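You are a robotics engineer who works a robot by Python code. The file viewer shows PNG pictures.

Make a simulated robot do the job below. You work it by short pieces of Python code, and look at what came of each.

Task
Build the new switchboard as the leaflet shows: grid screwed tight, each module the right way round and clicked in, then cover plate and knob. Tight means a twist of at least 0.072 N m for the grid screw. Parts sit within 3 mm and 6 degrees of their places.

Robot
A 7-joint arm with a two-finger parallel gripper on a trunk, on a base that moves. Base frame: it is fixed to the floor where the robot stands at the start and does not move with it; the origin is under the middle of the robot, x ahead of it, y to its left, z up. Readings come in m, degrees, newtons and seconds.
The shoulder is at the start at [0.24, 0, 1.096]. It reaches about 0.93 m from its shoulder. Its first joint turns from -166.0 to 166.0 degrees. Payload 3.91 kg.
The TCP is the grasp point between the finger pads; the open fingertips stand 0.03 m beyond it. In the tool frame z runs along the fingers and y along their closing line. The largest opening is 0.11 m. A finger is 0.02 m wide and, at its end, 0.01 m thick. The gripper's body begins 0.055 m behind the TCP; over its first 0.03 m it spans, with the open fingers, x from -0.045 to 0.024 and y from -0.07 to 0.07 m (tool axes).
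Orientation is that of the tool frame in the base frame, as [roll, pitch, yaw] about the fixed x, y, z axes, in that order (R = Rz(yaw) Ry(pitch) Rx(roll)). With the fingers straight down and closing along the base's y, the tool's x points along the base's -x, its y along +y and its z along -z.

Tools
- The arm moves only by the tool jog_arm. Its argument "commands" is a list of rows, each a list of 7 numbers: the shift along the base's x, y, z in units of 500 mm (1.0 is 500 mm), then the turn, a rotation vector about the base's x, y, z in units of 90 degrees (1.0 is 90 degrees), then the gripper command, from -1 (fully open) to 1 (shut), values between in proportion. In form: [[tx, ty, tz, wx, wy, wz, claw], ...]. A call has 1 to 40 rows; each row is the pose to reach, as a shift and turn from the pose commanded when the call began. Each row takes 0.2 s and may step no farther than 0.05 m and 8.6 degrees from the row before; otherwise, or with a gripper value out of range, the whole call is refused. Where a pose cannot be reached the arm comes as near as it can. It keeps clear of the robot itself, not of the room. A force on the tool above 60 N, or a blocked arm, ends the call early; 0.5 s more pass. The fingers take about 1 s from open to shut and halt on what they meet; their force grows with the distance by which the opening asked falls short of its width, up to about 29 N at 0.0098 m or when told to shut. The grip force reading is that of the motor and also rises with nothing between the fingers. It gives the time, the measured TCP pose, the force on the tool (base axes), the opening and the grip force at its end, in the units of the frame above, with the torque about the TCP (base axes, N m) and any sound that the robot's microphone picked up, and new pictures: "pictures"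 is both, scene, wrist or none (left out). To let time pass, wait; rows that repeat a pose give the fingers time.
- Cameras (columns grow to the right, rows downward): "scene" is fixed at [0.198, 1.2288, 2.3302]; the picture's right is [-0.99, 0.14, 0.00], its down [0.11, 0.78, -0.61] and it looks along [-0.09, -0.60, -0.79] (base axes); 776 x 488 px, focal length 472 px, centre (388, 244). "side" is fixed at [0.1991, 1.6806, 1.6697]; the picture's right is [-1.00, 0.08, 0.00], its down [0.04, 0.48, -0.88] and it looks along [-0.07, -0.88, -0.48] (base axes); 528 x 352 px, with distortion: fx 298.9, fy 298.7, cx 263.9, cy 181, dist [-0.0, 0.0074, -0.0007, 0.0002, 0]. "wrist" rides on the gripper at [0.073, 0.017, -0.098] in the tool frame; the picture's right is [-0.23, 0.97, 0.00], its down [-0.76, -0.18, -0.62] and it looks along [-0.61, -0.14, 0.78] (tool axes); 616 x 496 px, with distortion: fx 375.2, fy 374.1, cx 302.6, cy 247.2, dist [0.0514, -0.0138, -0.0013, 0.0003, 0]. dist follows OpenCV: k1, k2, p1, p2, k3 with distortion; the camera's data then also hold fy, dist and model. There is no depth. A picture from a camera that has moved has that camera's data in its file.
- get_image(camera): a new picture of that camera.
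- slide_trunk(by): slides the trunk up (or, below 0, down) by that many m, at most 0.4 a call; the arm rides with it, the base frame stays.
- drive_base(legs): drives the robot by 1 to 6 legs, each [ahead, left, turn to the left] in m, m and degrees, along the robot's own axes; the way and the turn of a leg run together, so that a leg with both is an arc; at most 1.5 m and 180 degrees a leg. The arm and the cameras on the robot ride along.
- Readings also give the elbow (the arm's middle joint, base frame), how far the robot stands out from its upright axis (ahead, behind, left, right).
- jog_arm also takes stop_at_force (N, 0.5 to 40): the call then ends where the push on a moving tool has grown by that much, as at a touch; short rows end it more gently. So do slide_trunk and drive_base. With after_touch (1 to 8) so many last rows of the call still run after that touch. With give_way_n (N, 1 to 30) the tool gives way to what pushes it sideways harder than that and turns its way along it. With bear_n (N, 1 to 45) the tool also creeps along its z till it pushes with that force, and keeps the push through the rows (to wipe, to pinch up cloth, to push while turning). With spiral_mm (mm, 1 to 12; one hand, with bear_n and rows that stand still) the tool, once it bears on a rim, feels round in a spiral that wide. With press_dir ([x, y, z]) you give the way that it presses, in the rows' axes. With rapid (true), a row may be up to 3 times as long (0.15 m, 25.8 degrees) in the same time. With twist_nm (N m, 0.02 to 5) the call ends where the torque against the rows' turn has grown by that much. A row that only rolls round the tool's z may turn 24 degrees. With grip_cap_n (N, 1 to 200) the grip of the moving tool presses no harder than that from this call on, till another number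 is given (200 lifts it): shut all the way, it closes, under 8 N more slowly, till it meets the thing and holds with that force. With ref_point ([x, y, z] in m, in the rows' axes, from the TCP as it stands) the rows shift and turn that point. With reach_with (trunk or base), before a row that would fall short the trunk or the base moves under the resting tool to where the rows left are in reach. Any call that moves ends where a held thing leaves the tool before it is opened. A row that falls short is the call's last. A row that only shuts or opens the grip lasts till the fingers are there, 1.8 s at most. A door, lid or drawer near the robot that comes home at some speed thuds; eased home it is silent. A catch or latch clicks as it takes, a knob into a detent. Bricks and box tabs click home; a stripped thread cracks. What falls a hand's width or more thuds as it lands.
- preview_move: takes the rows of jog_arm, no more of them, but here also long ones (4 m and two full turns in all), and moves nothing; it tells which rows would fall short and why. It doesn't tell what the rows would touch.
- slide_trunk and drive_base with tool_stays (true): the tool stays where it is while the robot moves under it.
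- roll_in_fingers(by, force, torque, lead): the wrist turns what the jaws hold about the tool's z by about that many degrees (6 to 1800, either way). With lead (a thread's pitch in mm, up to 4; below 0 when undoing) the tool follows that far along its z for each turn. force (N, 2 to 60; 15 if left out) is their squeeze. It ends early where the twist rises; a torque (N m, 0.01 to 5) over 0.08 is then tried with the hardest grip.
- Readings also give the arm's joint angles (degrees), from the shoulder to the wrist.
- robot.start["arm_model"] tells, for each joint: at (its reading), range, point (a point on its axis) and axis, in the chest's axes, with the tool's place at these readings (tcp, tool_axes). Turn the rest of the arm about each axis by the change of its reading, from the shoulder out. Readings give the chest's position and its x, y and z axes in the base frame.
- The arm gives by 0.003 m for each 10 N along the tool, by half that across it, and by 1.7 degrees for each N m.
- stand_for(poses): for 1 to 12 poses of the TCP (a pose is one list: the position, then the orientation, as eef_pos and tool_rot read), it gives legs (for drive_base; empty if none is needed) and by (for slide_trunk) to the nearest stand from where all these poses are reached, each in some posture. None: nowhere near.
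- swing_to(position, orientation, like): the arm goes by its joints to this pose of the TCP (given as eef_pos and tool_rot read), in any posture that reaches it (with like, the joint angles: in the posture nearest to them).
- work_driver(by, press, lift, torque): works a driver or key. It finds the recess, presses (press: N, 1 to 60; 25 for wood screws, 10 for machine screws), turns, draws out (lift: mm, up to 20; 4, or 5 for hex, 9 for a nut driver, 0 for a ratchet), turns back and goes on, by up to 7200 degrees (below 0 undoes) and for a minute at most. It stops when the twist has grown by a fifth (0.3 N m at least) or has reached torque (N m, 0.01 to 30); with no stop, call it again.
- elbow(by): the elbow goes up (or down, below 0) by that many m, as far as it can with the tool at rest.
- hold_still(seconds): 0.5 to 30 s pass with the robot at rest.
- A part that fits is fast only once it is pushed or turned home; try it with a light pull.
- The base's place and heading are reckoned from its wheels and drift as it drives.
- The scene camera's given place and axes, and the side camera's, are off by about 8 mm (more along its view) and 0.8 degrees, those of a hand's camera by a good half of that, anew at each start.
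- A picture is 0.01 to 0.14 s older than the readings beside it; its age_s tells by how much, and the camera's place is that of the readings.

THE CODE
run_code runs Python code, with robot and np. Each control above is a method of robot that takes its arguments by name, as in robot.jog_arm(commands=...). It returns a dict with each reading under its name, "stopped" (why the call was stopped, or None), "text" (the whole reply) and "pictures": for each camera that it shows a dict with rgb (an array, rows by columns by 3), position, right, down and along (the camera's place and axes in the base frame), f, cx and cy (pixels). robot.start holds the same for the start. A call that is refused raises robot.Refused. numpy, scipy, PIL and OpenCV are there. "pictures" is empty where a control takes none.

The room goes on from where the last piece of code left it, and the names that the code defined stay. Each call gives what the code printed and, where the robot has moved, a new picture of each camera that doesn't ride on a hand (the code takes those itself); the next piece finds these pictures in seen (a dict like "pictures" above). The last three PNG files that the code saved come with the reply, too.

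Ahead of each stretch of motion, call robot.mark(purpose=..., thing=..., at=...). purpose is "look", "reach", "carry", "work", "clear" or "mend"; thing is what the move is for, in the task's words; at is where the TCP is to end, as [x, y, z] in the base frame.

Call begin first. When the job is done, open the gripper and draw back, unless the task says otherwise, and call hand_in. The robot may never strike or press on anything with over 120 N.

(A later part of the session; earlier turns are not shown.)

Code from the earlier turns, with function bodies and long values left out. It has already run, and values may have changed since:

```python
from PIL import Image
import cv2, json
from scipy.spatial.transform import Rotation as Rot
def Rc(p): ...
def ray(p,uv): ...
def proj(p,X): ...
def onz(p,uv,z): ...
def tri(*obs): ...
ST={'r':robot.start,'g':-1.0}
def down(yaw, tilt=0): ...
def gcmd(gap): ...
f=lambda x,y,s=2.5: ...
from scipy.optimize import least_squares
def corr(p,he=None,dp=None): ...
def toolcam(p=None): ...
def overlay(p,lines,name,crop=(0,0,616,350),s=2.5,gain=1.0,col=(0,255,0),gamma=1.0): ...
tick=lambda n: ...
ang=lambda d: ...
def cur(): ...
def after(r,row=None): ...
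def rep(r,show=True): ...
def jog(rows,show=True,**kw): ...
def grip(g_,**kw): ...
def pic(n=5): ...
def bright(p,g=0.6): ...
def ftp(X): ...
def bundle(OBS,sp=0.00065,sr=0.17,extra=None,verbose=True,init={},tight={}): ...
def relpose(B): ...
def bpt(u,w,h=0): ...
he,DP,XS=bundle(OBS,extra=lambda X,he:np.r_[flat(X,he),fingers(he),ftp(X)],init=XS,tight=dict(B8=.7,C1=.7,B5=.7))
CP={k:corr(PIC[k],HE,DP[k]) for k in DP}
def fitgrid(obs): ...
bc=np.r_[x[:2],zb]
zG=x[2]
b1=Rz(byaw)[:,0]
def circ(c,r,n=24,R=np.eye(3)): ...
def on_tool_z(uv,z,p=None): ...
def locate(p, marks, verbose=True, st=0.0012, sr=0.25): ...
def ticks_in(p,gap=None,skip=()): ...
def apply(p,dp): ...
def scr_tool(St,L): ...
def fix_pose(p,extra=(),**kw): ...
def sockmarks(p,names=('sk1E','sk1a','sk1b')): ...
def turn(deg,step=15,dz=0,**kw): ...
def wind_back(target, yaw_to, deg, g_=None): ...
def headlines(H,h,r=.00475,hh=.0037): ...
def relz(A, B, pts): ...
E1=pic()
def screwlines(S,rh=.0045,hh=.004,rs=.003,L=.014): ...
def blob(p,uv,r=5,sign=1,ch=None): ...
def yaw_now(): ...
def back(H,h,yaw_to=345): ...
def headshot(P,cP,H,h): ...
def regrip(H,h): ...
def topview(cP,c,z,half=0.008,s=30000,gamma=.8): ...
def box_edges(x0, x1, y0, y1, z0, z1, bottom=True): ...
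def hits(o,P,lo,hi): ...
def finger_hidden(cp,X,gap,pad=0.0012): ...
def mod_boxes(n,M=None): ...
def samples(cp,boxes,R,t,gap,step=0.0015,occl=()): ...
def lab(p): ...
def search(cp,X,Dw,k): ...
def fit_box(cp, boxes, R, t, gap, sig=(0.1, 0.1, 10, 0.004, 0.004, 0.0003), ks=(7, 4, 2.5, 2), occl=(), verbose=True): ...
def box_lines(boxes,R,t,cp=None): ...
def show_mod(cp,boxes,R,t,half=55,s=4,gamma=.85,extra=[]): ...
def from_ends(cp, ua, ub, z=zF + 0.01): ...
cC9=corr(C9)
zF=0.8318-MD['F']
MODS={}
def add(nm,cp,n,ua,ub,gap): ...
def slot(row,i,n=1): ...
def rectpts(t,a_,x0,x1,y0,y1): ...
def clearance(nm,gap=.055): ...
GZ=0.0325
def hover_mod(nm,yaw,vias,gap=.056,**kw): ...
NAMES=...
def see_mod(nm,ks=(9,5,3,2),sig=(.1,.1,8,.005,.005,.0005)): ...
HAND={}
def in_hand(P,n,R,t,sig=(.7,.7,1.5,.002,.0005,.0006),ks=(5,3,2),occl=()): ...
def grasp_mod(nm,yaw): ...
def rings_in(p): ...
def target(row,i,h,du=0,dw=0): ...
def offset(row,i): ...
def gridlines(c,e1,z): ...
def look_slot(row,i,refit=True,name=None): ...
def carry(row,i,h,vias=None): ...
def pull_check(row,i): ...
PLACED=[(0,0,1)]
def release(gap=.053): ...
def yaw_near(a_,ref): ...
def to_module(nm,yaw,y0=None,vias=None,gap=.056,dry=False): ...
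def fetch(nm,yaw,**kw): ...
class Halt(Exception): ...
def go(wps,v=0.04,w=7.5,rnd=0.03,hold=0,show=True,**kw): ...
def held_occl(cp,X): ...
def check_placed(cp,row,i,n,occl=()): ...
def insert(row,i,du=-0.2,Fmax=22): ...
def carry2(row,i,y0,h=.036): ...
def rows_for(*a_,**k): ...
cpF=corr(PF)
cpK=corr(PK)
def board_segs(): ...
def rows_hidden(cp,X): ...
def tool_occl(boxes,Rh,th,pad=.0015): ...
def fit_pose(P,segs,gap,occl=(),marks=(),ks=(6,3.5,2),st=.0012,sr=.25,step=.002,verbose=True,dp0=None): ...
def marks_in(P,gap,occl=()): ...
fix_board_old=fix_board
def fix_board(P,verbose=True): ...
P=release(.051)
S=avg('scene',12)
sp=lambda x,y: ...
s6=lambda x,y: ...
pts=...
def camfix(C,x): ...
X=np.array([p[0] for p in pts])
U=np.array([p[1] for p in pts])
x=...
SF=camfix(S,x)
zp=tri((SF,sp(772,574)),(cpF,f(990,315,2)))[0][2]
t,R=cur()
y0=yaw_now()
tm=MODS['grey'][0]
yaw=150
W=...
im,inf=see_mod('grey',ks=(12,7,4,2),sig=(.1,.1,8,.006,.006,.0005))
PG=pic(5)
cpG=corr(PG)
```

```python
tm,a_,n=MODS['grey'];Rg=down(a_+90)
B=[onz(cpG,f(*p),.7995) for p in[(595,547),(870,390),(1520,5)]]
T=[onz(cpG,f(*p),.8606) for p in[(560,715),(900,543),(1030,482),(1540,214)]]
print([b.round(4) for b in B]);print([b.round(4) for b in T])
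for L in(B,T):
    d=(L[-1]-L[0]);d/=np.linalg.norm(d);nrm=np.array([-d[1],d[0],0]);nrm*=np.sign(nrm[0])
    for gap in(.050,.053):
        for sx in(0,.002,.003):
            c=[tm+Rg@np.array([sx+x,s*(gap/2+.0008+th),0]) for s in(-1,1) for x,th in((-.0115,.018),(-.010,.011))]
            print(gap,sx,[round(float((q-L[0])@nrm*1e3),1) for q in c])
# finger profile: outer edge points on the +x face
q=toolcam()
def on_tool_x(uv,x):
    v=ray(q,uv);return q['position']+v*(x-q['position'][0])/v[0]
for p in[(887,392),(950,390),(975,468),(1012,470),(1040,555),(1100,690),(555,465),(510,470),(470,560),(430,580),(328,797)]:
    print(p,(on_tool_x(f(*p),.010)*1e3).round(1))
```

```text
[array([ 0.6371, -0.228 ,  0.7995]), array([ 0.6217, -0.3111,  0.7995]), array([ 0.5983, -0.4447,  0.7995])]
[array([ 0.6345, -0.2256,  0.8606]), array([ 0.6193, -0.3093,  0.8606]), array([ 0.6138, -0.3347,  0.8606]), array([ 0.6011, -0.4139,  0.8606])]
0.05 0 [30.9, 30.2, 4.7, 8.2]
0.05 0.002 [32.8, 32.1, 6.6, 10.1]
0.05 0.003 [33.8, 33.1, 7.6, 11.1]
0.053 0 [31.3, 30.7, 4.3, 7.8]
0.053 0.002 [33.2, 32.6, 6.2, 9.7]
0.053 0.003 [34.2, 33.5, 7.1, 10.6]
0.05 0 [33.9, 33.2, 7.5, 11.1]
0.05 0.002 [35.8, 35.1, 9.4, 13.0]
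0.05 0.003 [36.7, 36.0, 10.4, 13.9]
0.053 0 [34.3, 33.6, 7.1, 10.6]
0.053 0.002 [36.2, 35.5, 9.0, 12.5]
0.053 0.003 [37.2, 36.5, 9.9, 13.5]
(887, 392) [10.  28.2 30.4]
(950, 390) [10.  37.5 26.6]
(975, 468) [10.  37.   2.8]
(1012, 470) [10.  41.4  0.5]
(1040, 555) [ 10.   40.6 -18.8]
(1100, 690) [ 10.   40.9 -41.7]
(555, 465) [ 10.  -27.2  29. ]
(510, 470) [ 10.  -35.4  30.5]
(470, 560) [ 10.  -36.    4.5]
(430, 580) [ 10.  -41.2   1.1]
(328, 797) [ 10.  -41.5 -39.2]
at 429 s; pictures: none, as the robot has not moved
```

```python
ims=grasp_mod('grey',152.5)
Image.fromarray(np.hstack(ims)).save('a.png')
if ST['g']>0.9:
    p,Rt=target(1,7,.036);t,R=cur();robot.mark(purpose='carry',thing=NAMES['grey'],at=target(1,7,0)[0].tolist())
    y1=ang(-Rt[:,0])%360;y0=yaw_now();print(y0,y1)
    W=[(t+[.002,0,.05],None),(t+[.004,.01,.085],None)]+[(np.r_[t[:2]+(p[:2]-t[:2])*k/4,.95],down(y0+(y1-y0)*k/4)) for k in(1,2,3)]+[(np.r_[p[:2],.95],Rt),(p,Rt)]
    go(W,v=0.042,w=8.2,rnd=0.015); im,o=look_slot(1,7,name='b.png')
```

```text
fit: n 166 inl 0.81 d [ 0.4   0.07 -0.4 ] rot [-0.01 -0.01  0.01]
  grey [ 0.6535 -0.3018  0.8211] heading 62.5 in tool [-0.26 -1.03 33.96]
t 431.9 est [ 0.6533 -0.3028  0.8551] yaw 152.52 lean [0.01 0.04] F [-0.6, 0.0, 0.6] M [-0.01, 0.02, -0.01] gap 0.0433 gf 29.0 q [2, 95, 97, 96, 86, 82, -70] | stopped: None
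   > mean force: [0.18, 0.01, -0.11]
  in hand [-0.45  0.22 34.27] turn [-0.14  0.55  0.4 ] inl 0.80 n 130
152.520742801672 80.07848700585654
t 436.2 est [0.6891 0.361  0.9271] yaw 80.17 lean [0.16 0.39] F [0.0, 1.0, 0.2] M [-0.01, -0.02, 0.03] gap 0.0433 gf 29.0 q [-90, 90, 83, 111, 88, 97, 78] | stopped: None
edges: drot [ 0.01 -0.17 -0.02] dpos [-0.28  0.28 -1.03] inl 0.46 n 243 marks 3 {'g0': (0.4, 40), 'g2': (-0.1, 21), 'g3': (-1.1, 68), 'r0f': (0.8, 17), 'r0n': (-0.2, 24), 'r0r': (-0.6, 22), 'r1f': (0.9, 25), 'w1': (-0.2, 3), 'w2': (-0.6, 3), 'w3': (0.9, 20)}
  poor board fit 0.4609053497942387 243
  in hand [-0.52  0.19 34.46] turn [-0.08  0.4   0.35] inl 0.95 n 131
  module - slot: u 1.50 w 0.23 h 37.88 rot [ 0.01 -0.01 -0.06]
at 436 s; pictures: scene, side, a.png, b.png
```

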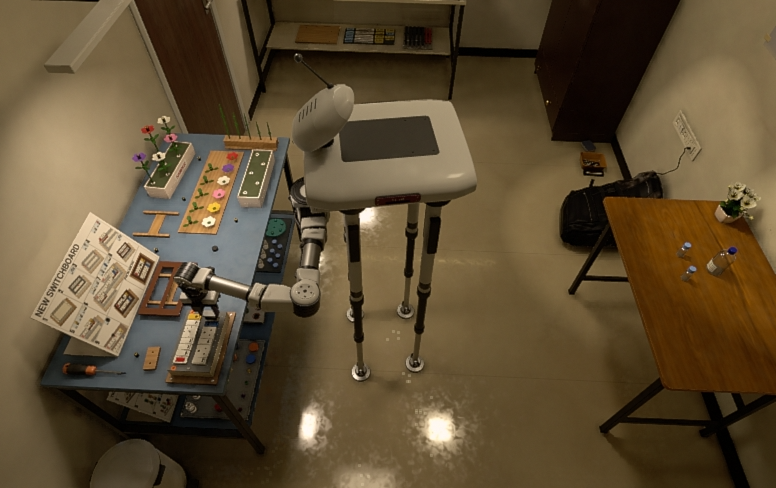

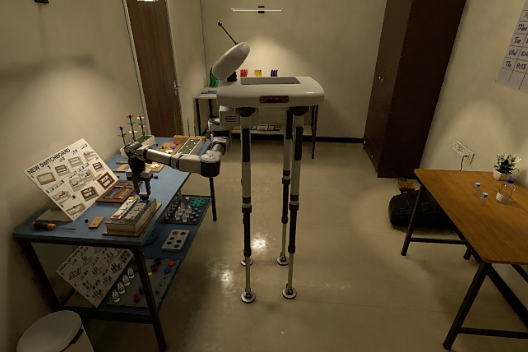

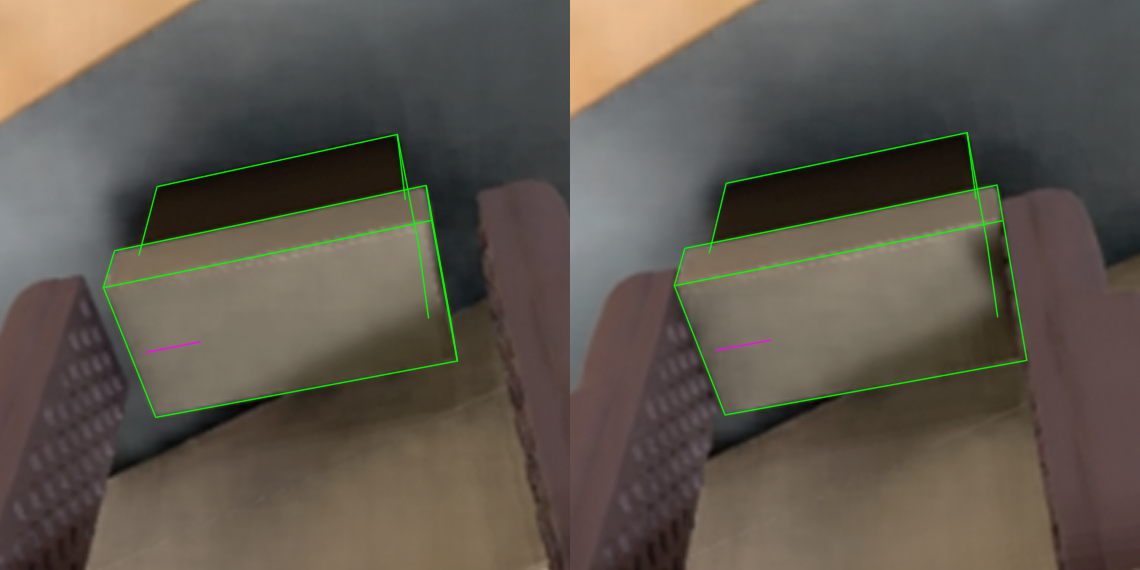

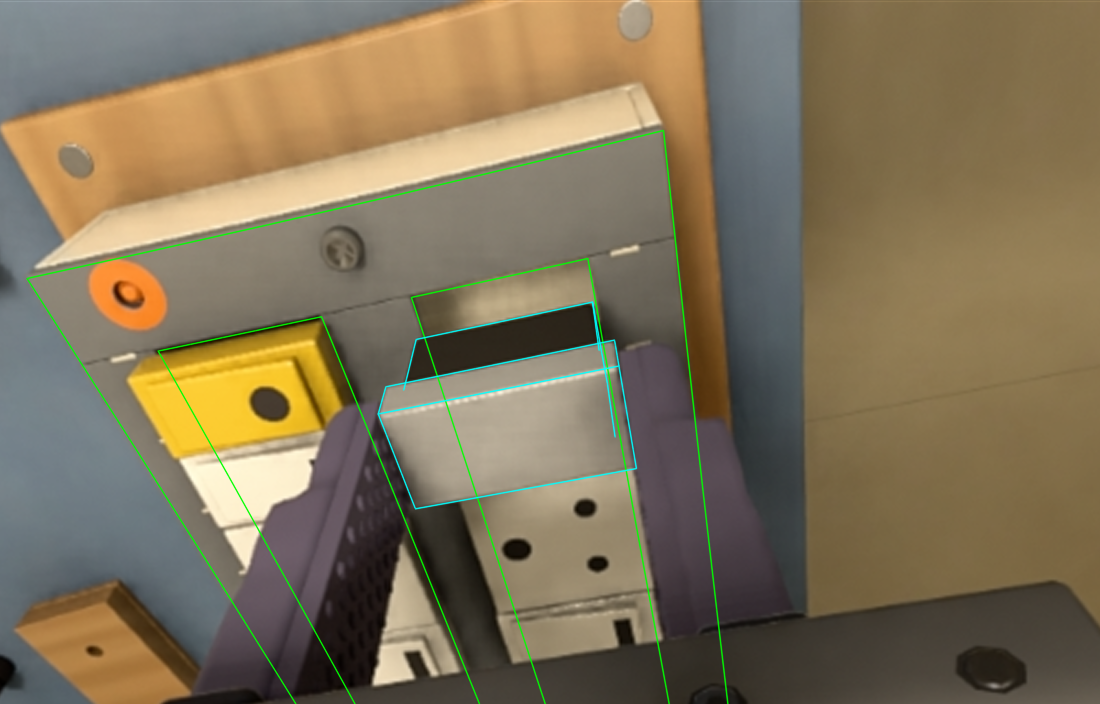

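```python
fix_board_edges=fix_board
def fix_board(P,verbose=True):
    g=ST['r']['finger_gap'];oc=[tool_occl(mod_boxes(HAND['n']),HAND['R'],HAND['t'],.002)] if (ST['g']>.9 or g<.052) and HAND.get('n') else []
    mk=marks_in(P,g,oc)
    if len(mk)>=3: return apply(P,locate(P,mk,verbose))
    return fix_board_edges(P,verbose)
im,o=look_slot(1,7,refit=False,name='b.png')
insert(1,7,du=0); P=release(.051)
check_placed(fix_board(P,False),1,7,1)
```

```text
locate: drot [ 0.02 -0.05  0.06] dpos [-0.24  0.07 -0.35] res [0.3 0.1 0.9]
  module - slot: u 1.55 w 0.46 h 37.53 rot [ 0.03 -0.06 -0.  ]
  module - slot: u 1.55 w 0.46 h 37.53 rot [ 0.03 -0.06 -0.  ]
t 437.7 est [0.6894 0.3592 0.9051] yaw 79.86 lean [0.15 0.27] F [0.8, 2.6, 1.9] M [0.08, -0.05, -0.03] gap 0.0433 gf 29.2 q [-90, 88, 85, 112, 90, 95, 78] | stopped: None
locate: drot [ 0.01 -0.09  0.16] dpos [-0.63  0.15 -0.56] res [0.3 0.1 0.6]
  module - slot: u -0.19 w 0.22 h 15.28 rot [-0.09 -0.1  -0.21]
t 439.8 est [0.69   0.3596 0.8904] yaw 79.84 lean [0.01 0.22] F [-0.2, 2.5, 15.8] M [0.07, -0.07, 0.0] gap 0.0433 gf 28.5 q [-90, 88, 86, 112, 91, 95, 78] | stopped: None
   > heard: snap
edges: drot [-0.1   0.18 -0.5 ] dpos [-0.01  1.09 -0.89] inl 0.55 n 157 marks 2 {'g0': (0.2, 39), 'g2': (0.0, 14), 'g3': (-0.7, 69), 'r0f': (1.5, 8), 'r0r': (-2.0, 16), 'r1f': (0.8, 11)}
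  module - slot: u 1.20 w -0.54 h 0.23 rot [-0.32  0.28 -0.9 ]
t 440.5 est [0.6904 0.36   0.8911] yaw 79.80 lean [-0.37 -0.07] F [-0.1, 0.4, -10.9] M [0.0, -0.02, 0.01] gap 0.0433 gf 28.4 q [-90, 88, 86, 111, 90, 95, 78] | stopped: None
edges: drot [-0.08  0.18 -0.5 ] dpos [-0.13  0.87 -1.37] inl 0.52 n 162 marks 2 {'g0': (0.2, 39), 'g2': (-0.0, 15), 'g3': (-0.7, 69), 'r0f': (1.4, 9), 'r0n': (1.4, 1), 'r0r': (-2.0, 19), 'r1f': (0.7, 10)}
  poor board fit 0.5185185185185185 162
  module - slot: u 0.50 w -0.98 h 1.83 rot [-0.54  0.43 -0.43]
Traceback (most recent call last):
  File "code113", line 8, in <module>
    insert(1,7,du=0); P=release(.051)
    ~~~~~~^^^^^^^^^^
  File "code79", line 24, in insert
    if o2[2]-o[2]>0.8: raise Halt('came out')
                       ^^^^^^^^^^^^^^^^^^^^^^
Halt: came out
at 441 s; pictures: scene, side, b.png, c.png
```

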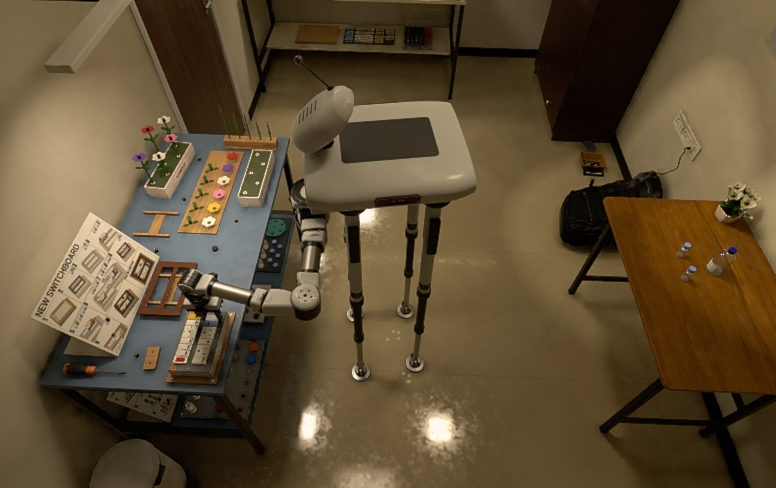

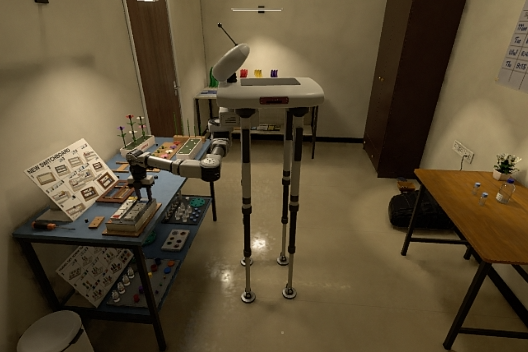

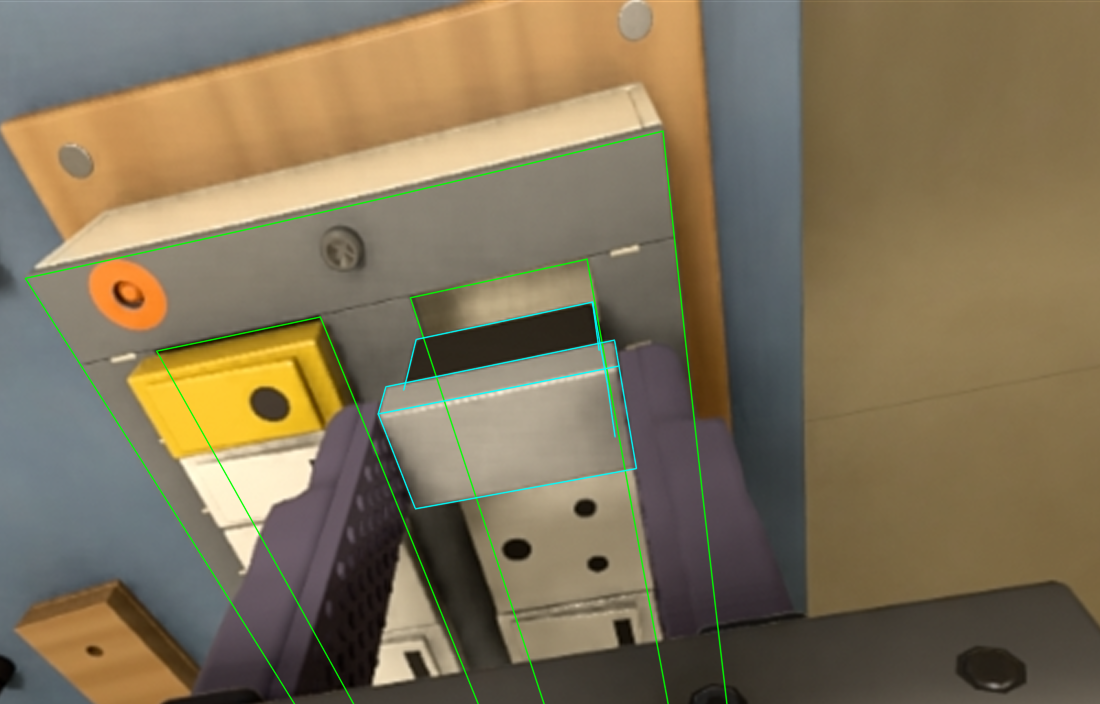

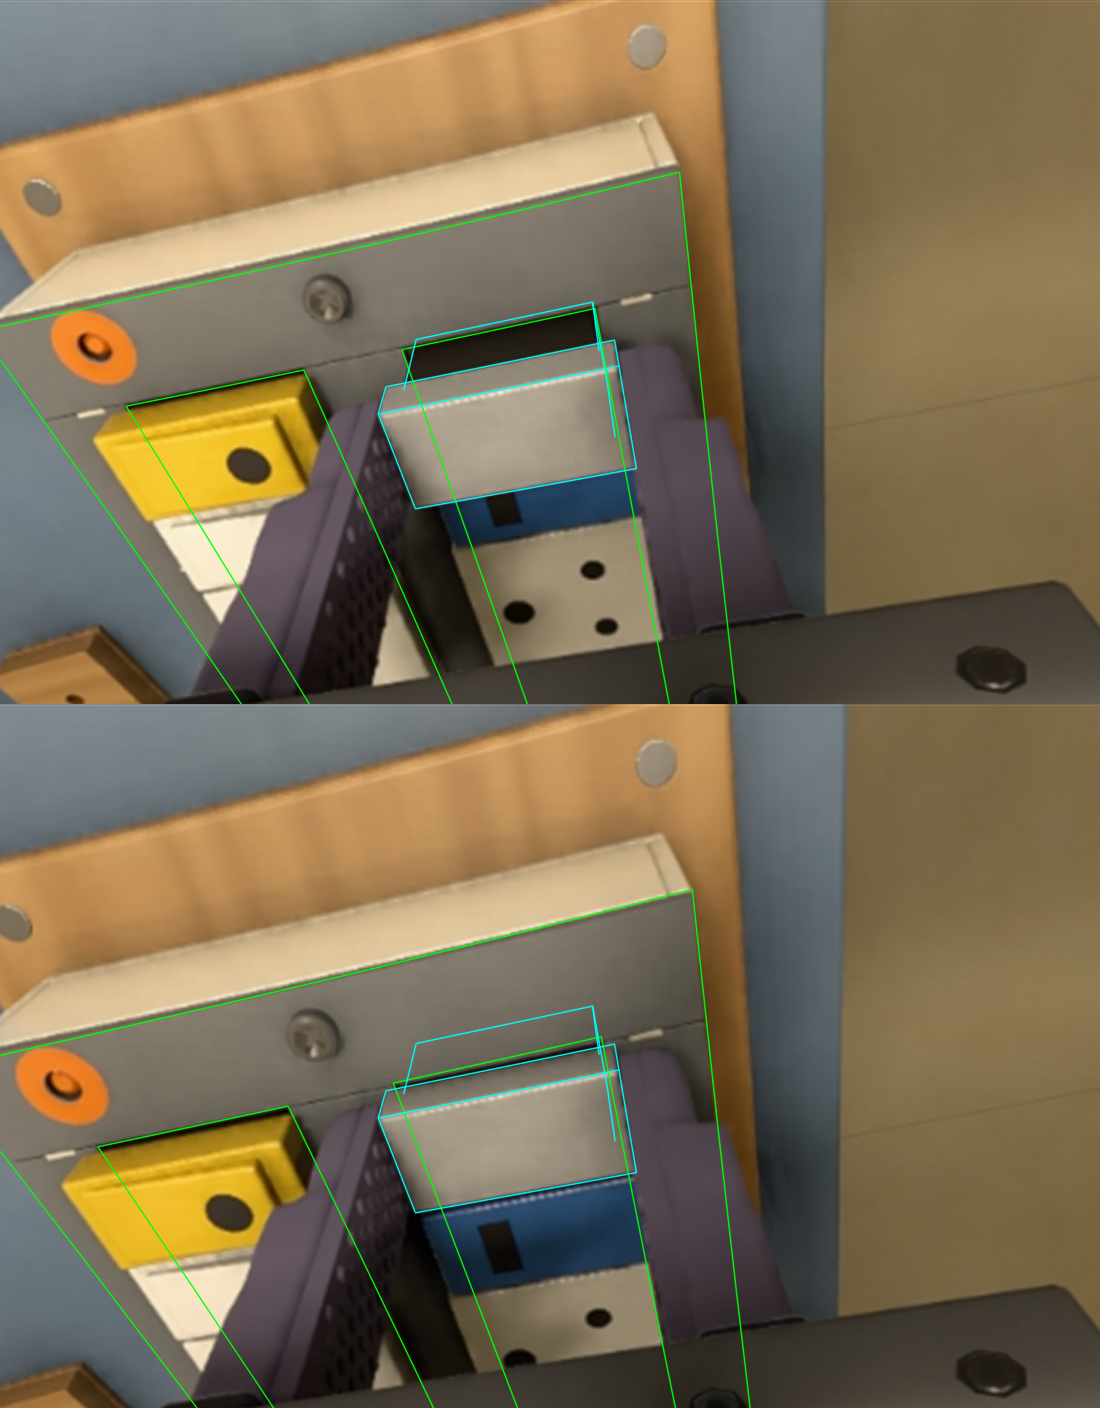

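```python
P=pic(4);cp=fix_board_old(P);o=offset(1,7)
check_placed(cp,1,7,1)
overlay(cp,gridlines(bc,b1,zG),'a.png',(60,0,560,320),2.2);print(ST['r']['force'])
```

```text
locate: drot [ 0.04  0.07 -0.13] dpos [-0.8   0.07 -0.98] res [0.3 0.3]
  module - slot: u 0.44 w -0.13 h 0.86 rot [-0.52  0.51 -0.56]
  placed (1, 7) u 1.33 w -0.12 h -0.71 [-0.    0.05 -0.57] inl 0.99 n 88
[-0.1, 0.4, -10.9]
at 441 s; pictures: a.png
```

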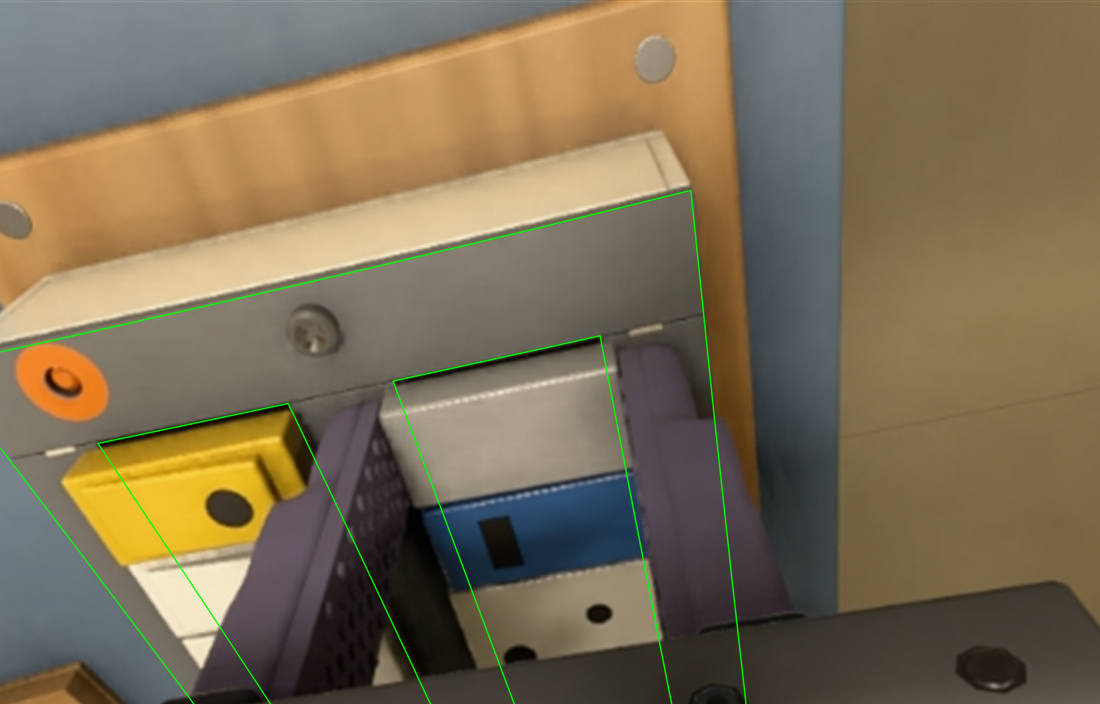

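```python
PLACED.append((1,7,1));MODS.pop('grey');fix_board=fix_board_old
P=release(.051);Prel17=P
# cover plate: rough model
def cover_segs(c,yaw,D,z):
    e1=np.array([np.cos(np.radians(yaw)),np.sin(np.radians(yaw)),0]);e2=np.array([-e1[1],e1[0],0]);pt=lambda u,w,h=0:np.r_[c[:2],z]+(e1*u+e2*w)*1e-3+[0,0,h*1e-3]
    S=[]
    for nm,(ua,ub,wa,wb) in(('o',(-D['U'],D['U'],-D['W'],D['W'])),('n',(-D['u'],D['u'],D['m'],D['w'])),('f',(-D['u'],D['u'],-D['w'],-D['m']))):
        q=[(ua,wa),(ub,wa),(ub,wb),(ua,wb)]
        for k in range(4): S.append((pt(*q[k]),pt(*q[(k+1)%4]),nm+str(k)))
    return S
CD=dict(U=116,W=75,u=91.5,w=54.5,m=8.3);cc=np.array([.8765,.1845]);cyaw=80.2;zC=.825
ims=[overlay(CP[k] if k in CP else corr(globals()[k]),[[A,B] for A,B,_ in cover_segs(cc,cyaw,CD,zC)],None,(0,0,616,350),1.5,gamma=.8) for k in('W2','B1','B8','M1','K1','BL1')]
Image.fromarray(np.vstack([np.hstack(ims[i:i+2]) for i in(0,2,4)])).save('a.png')
```

```text
at 442 s; pictures: scene, side, a.png
```

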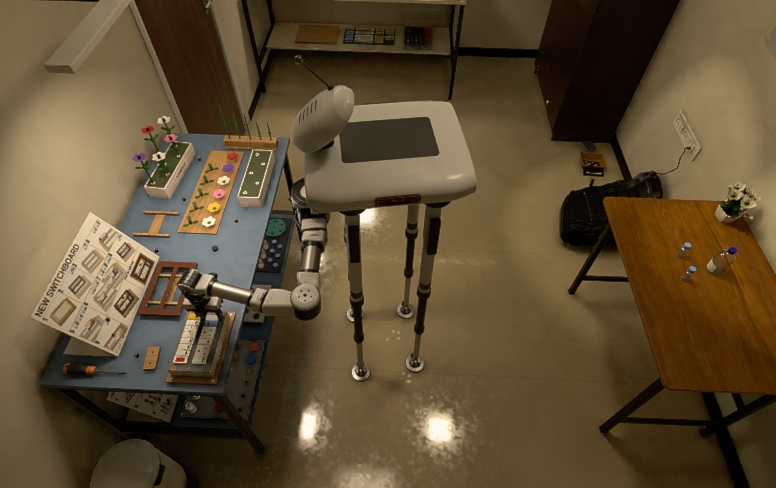

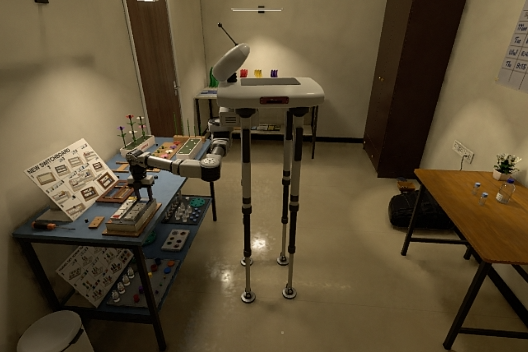

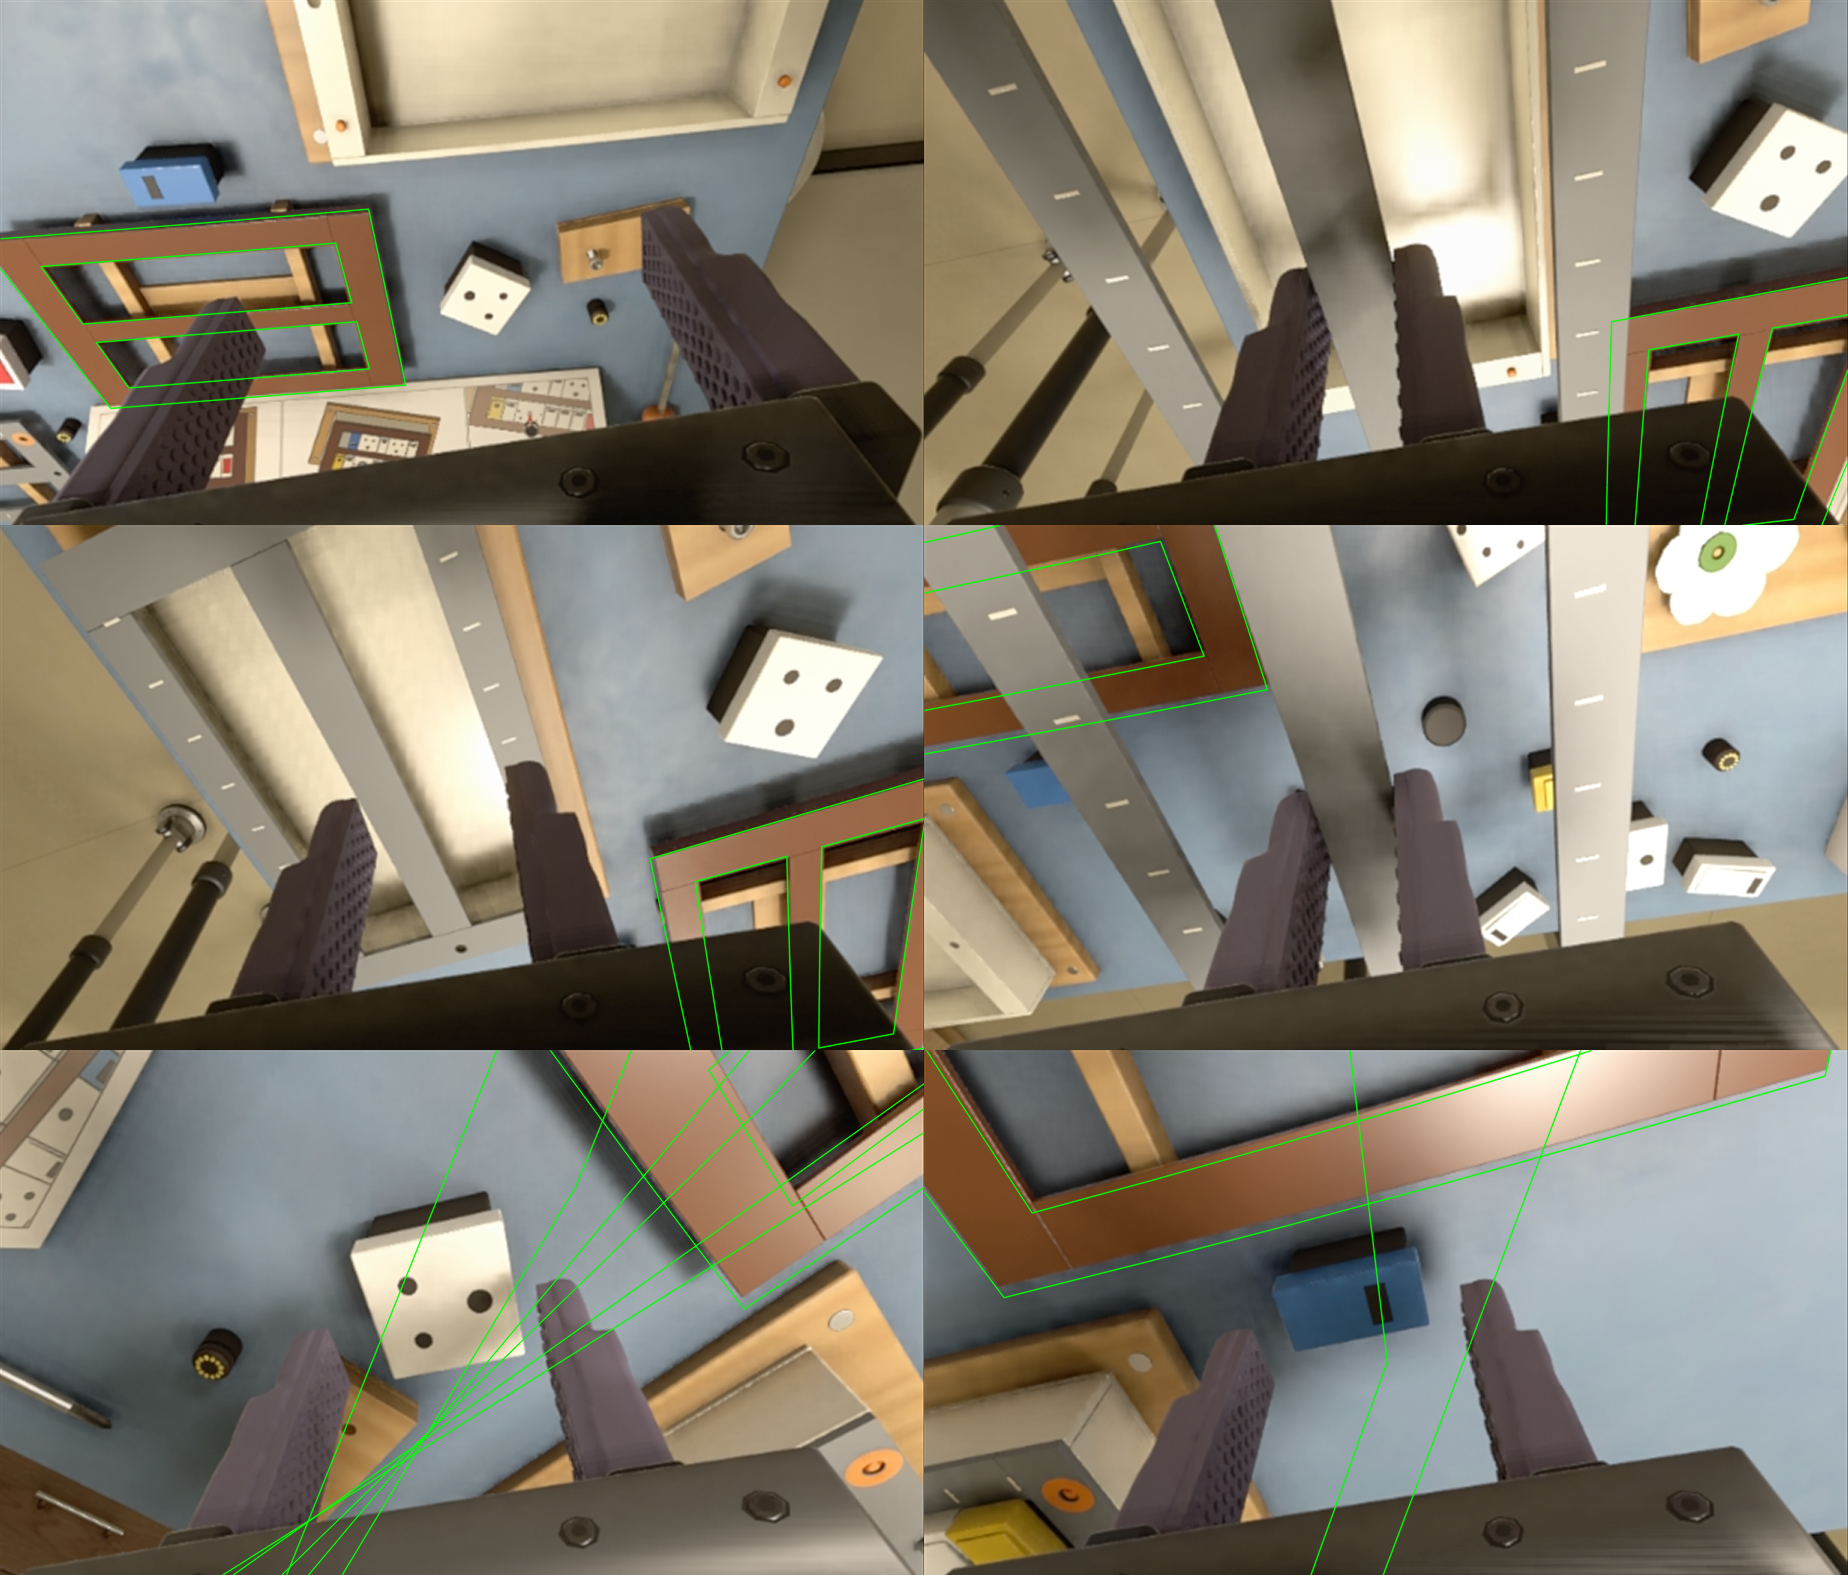

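```python
def zoom(cp,crop,s,gamma=.55): return overlay(cp,[],None,crop,s,gamma=gamma)
a1=zoom(CP['B8'],(420,150,616,320),4.6); a2=zoom(cpK,(330,0,616,180),3.3)
a3=zoom(CP['W2'],(0,125,290,285),3.2); a4=zoom(CP['sp4'],(480,100,616,300),3.5)
H=np.zeros((1500,1860,3),np.uint8)
H[:a1.shape[0],:a1.shape[1]]=a1;H[:a2.shape[0],910:910+a2.shape[1]]=a2;H[800:800+a3.shape[0],:a3.shape[1]]=a3;H[700:700+a4.shape[0],1000:1000+a4.shape[1]]=a4
Image.fromarray(H).save('a.png')
a1=zoom(corr(E1),(0,0,616,350),1.5,.7);a2=zoom(cC9,(0,0,616,350),1.5,.7);a3=zoom(CP['BL2'],(0,0,616,350),1.5,.7);a4=zoom(CP['W1'],(0,0,616,350),1.5,.7)
Image.fromarray(np.vstack([np.hstack([a1,a2]),np.hstack([a3,a4])])).save('b.png')
```

```text
at 442 s; pictures: a.png, b.png
```

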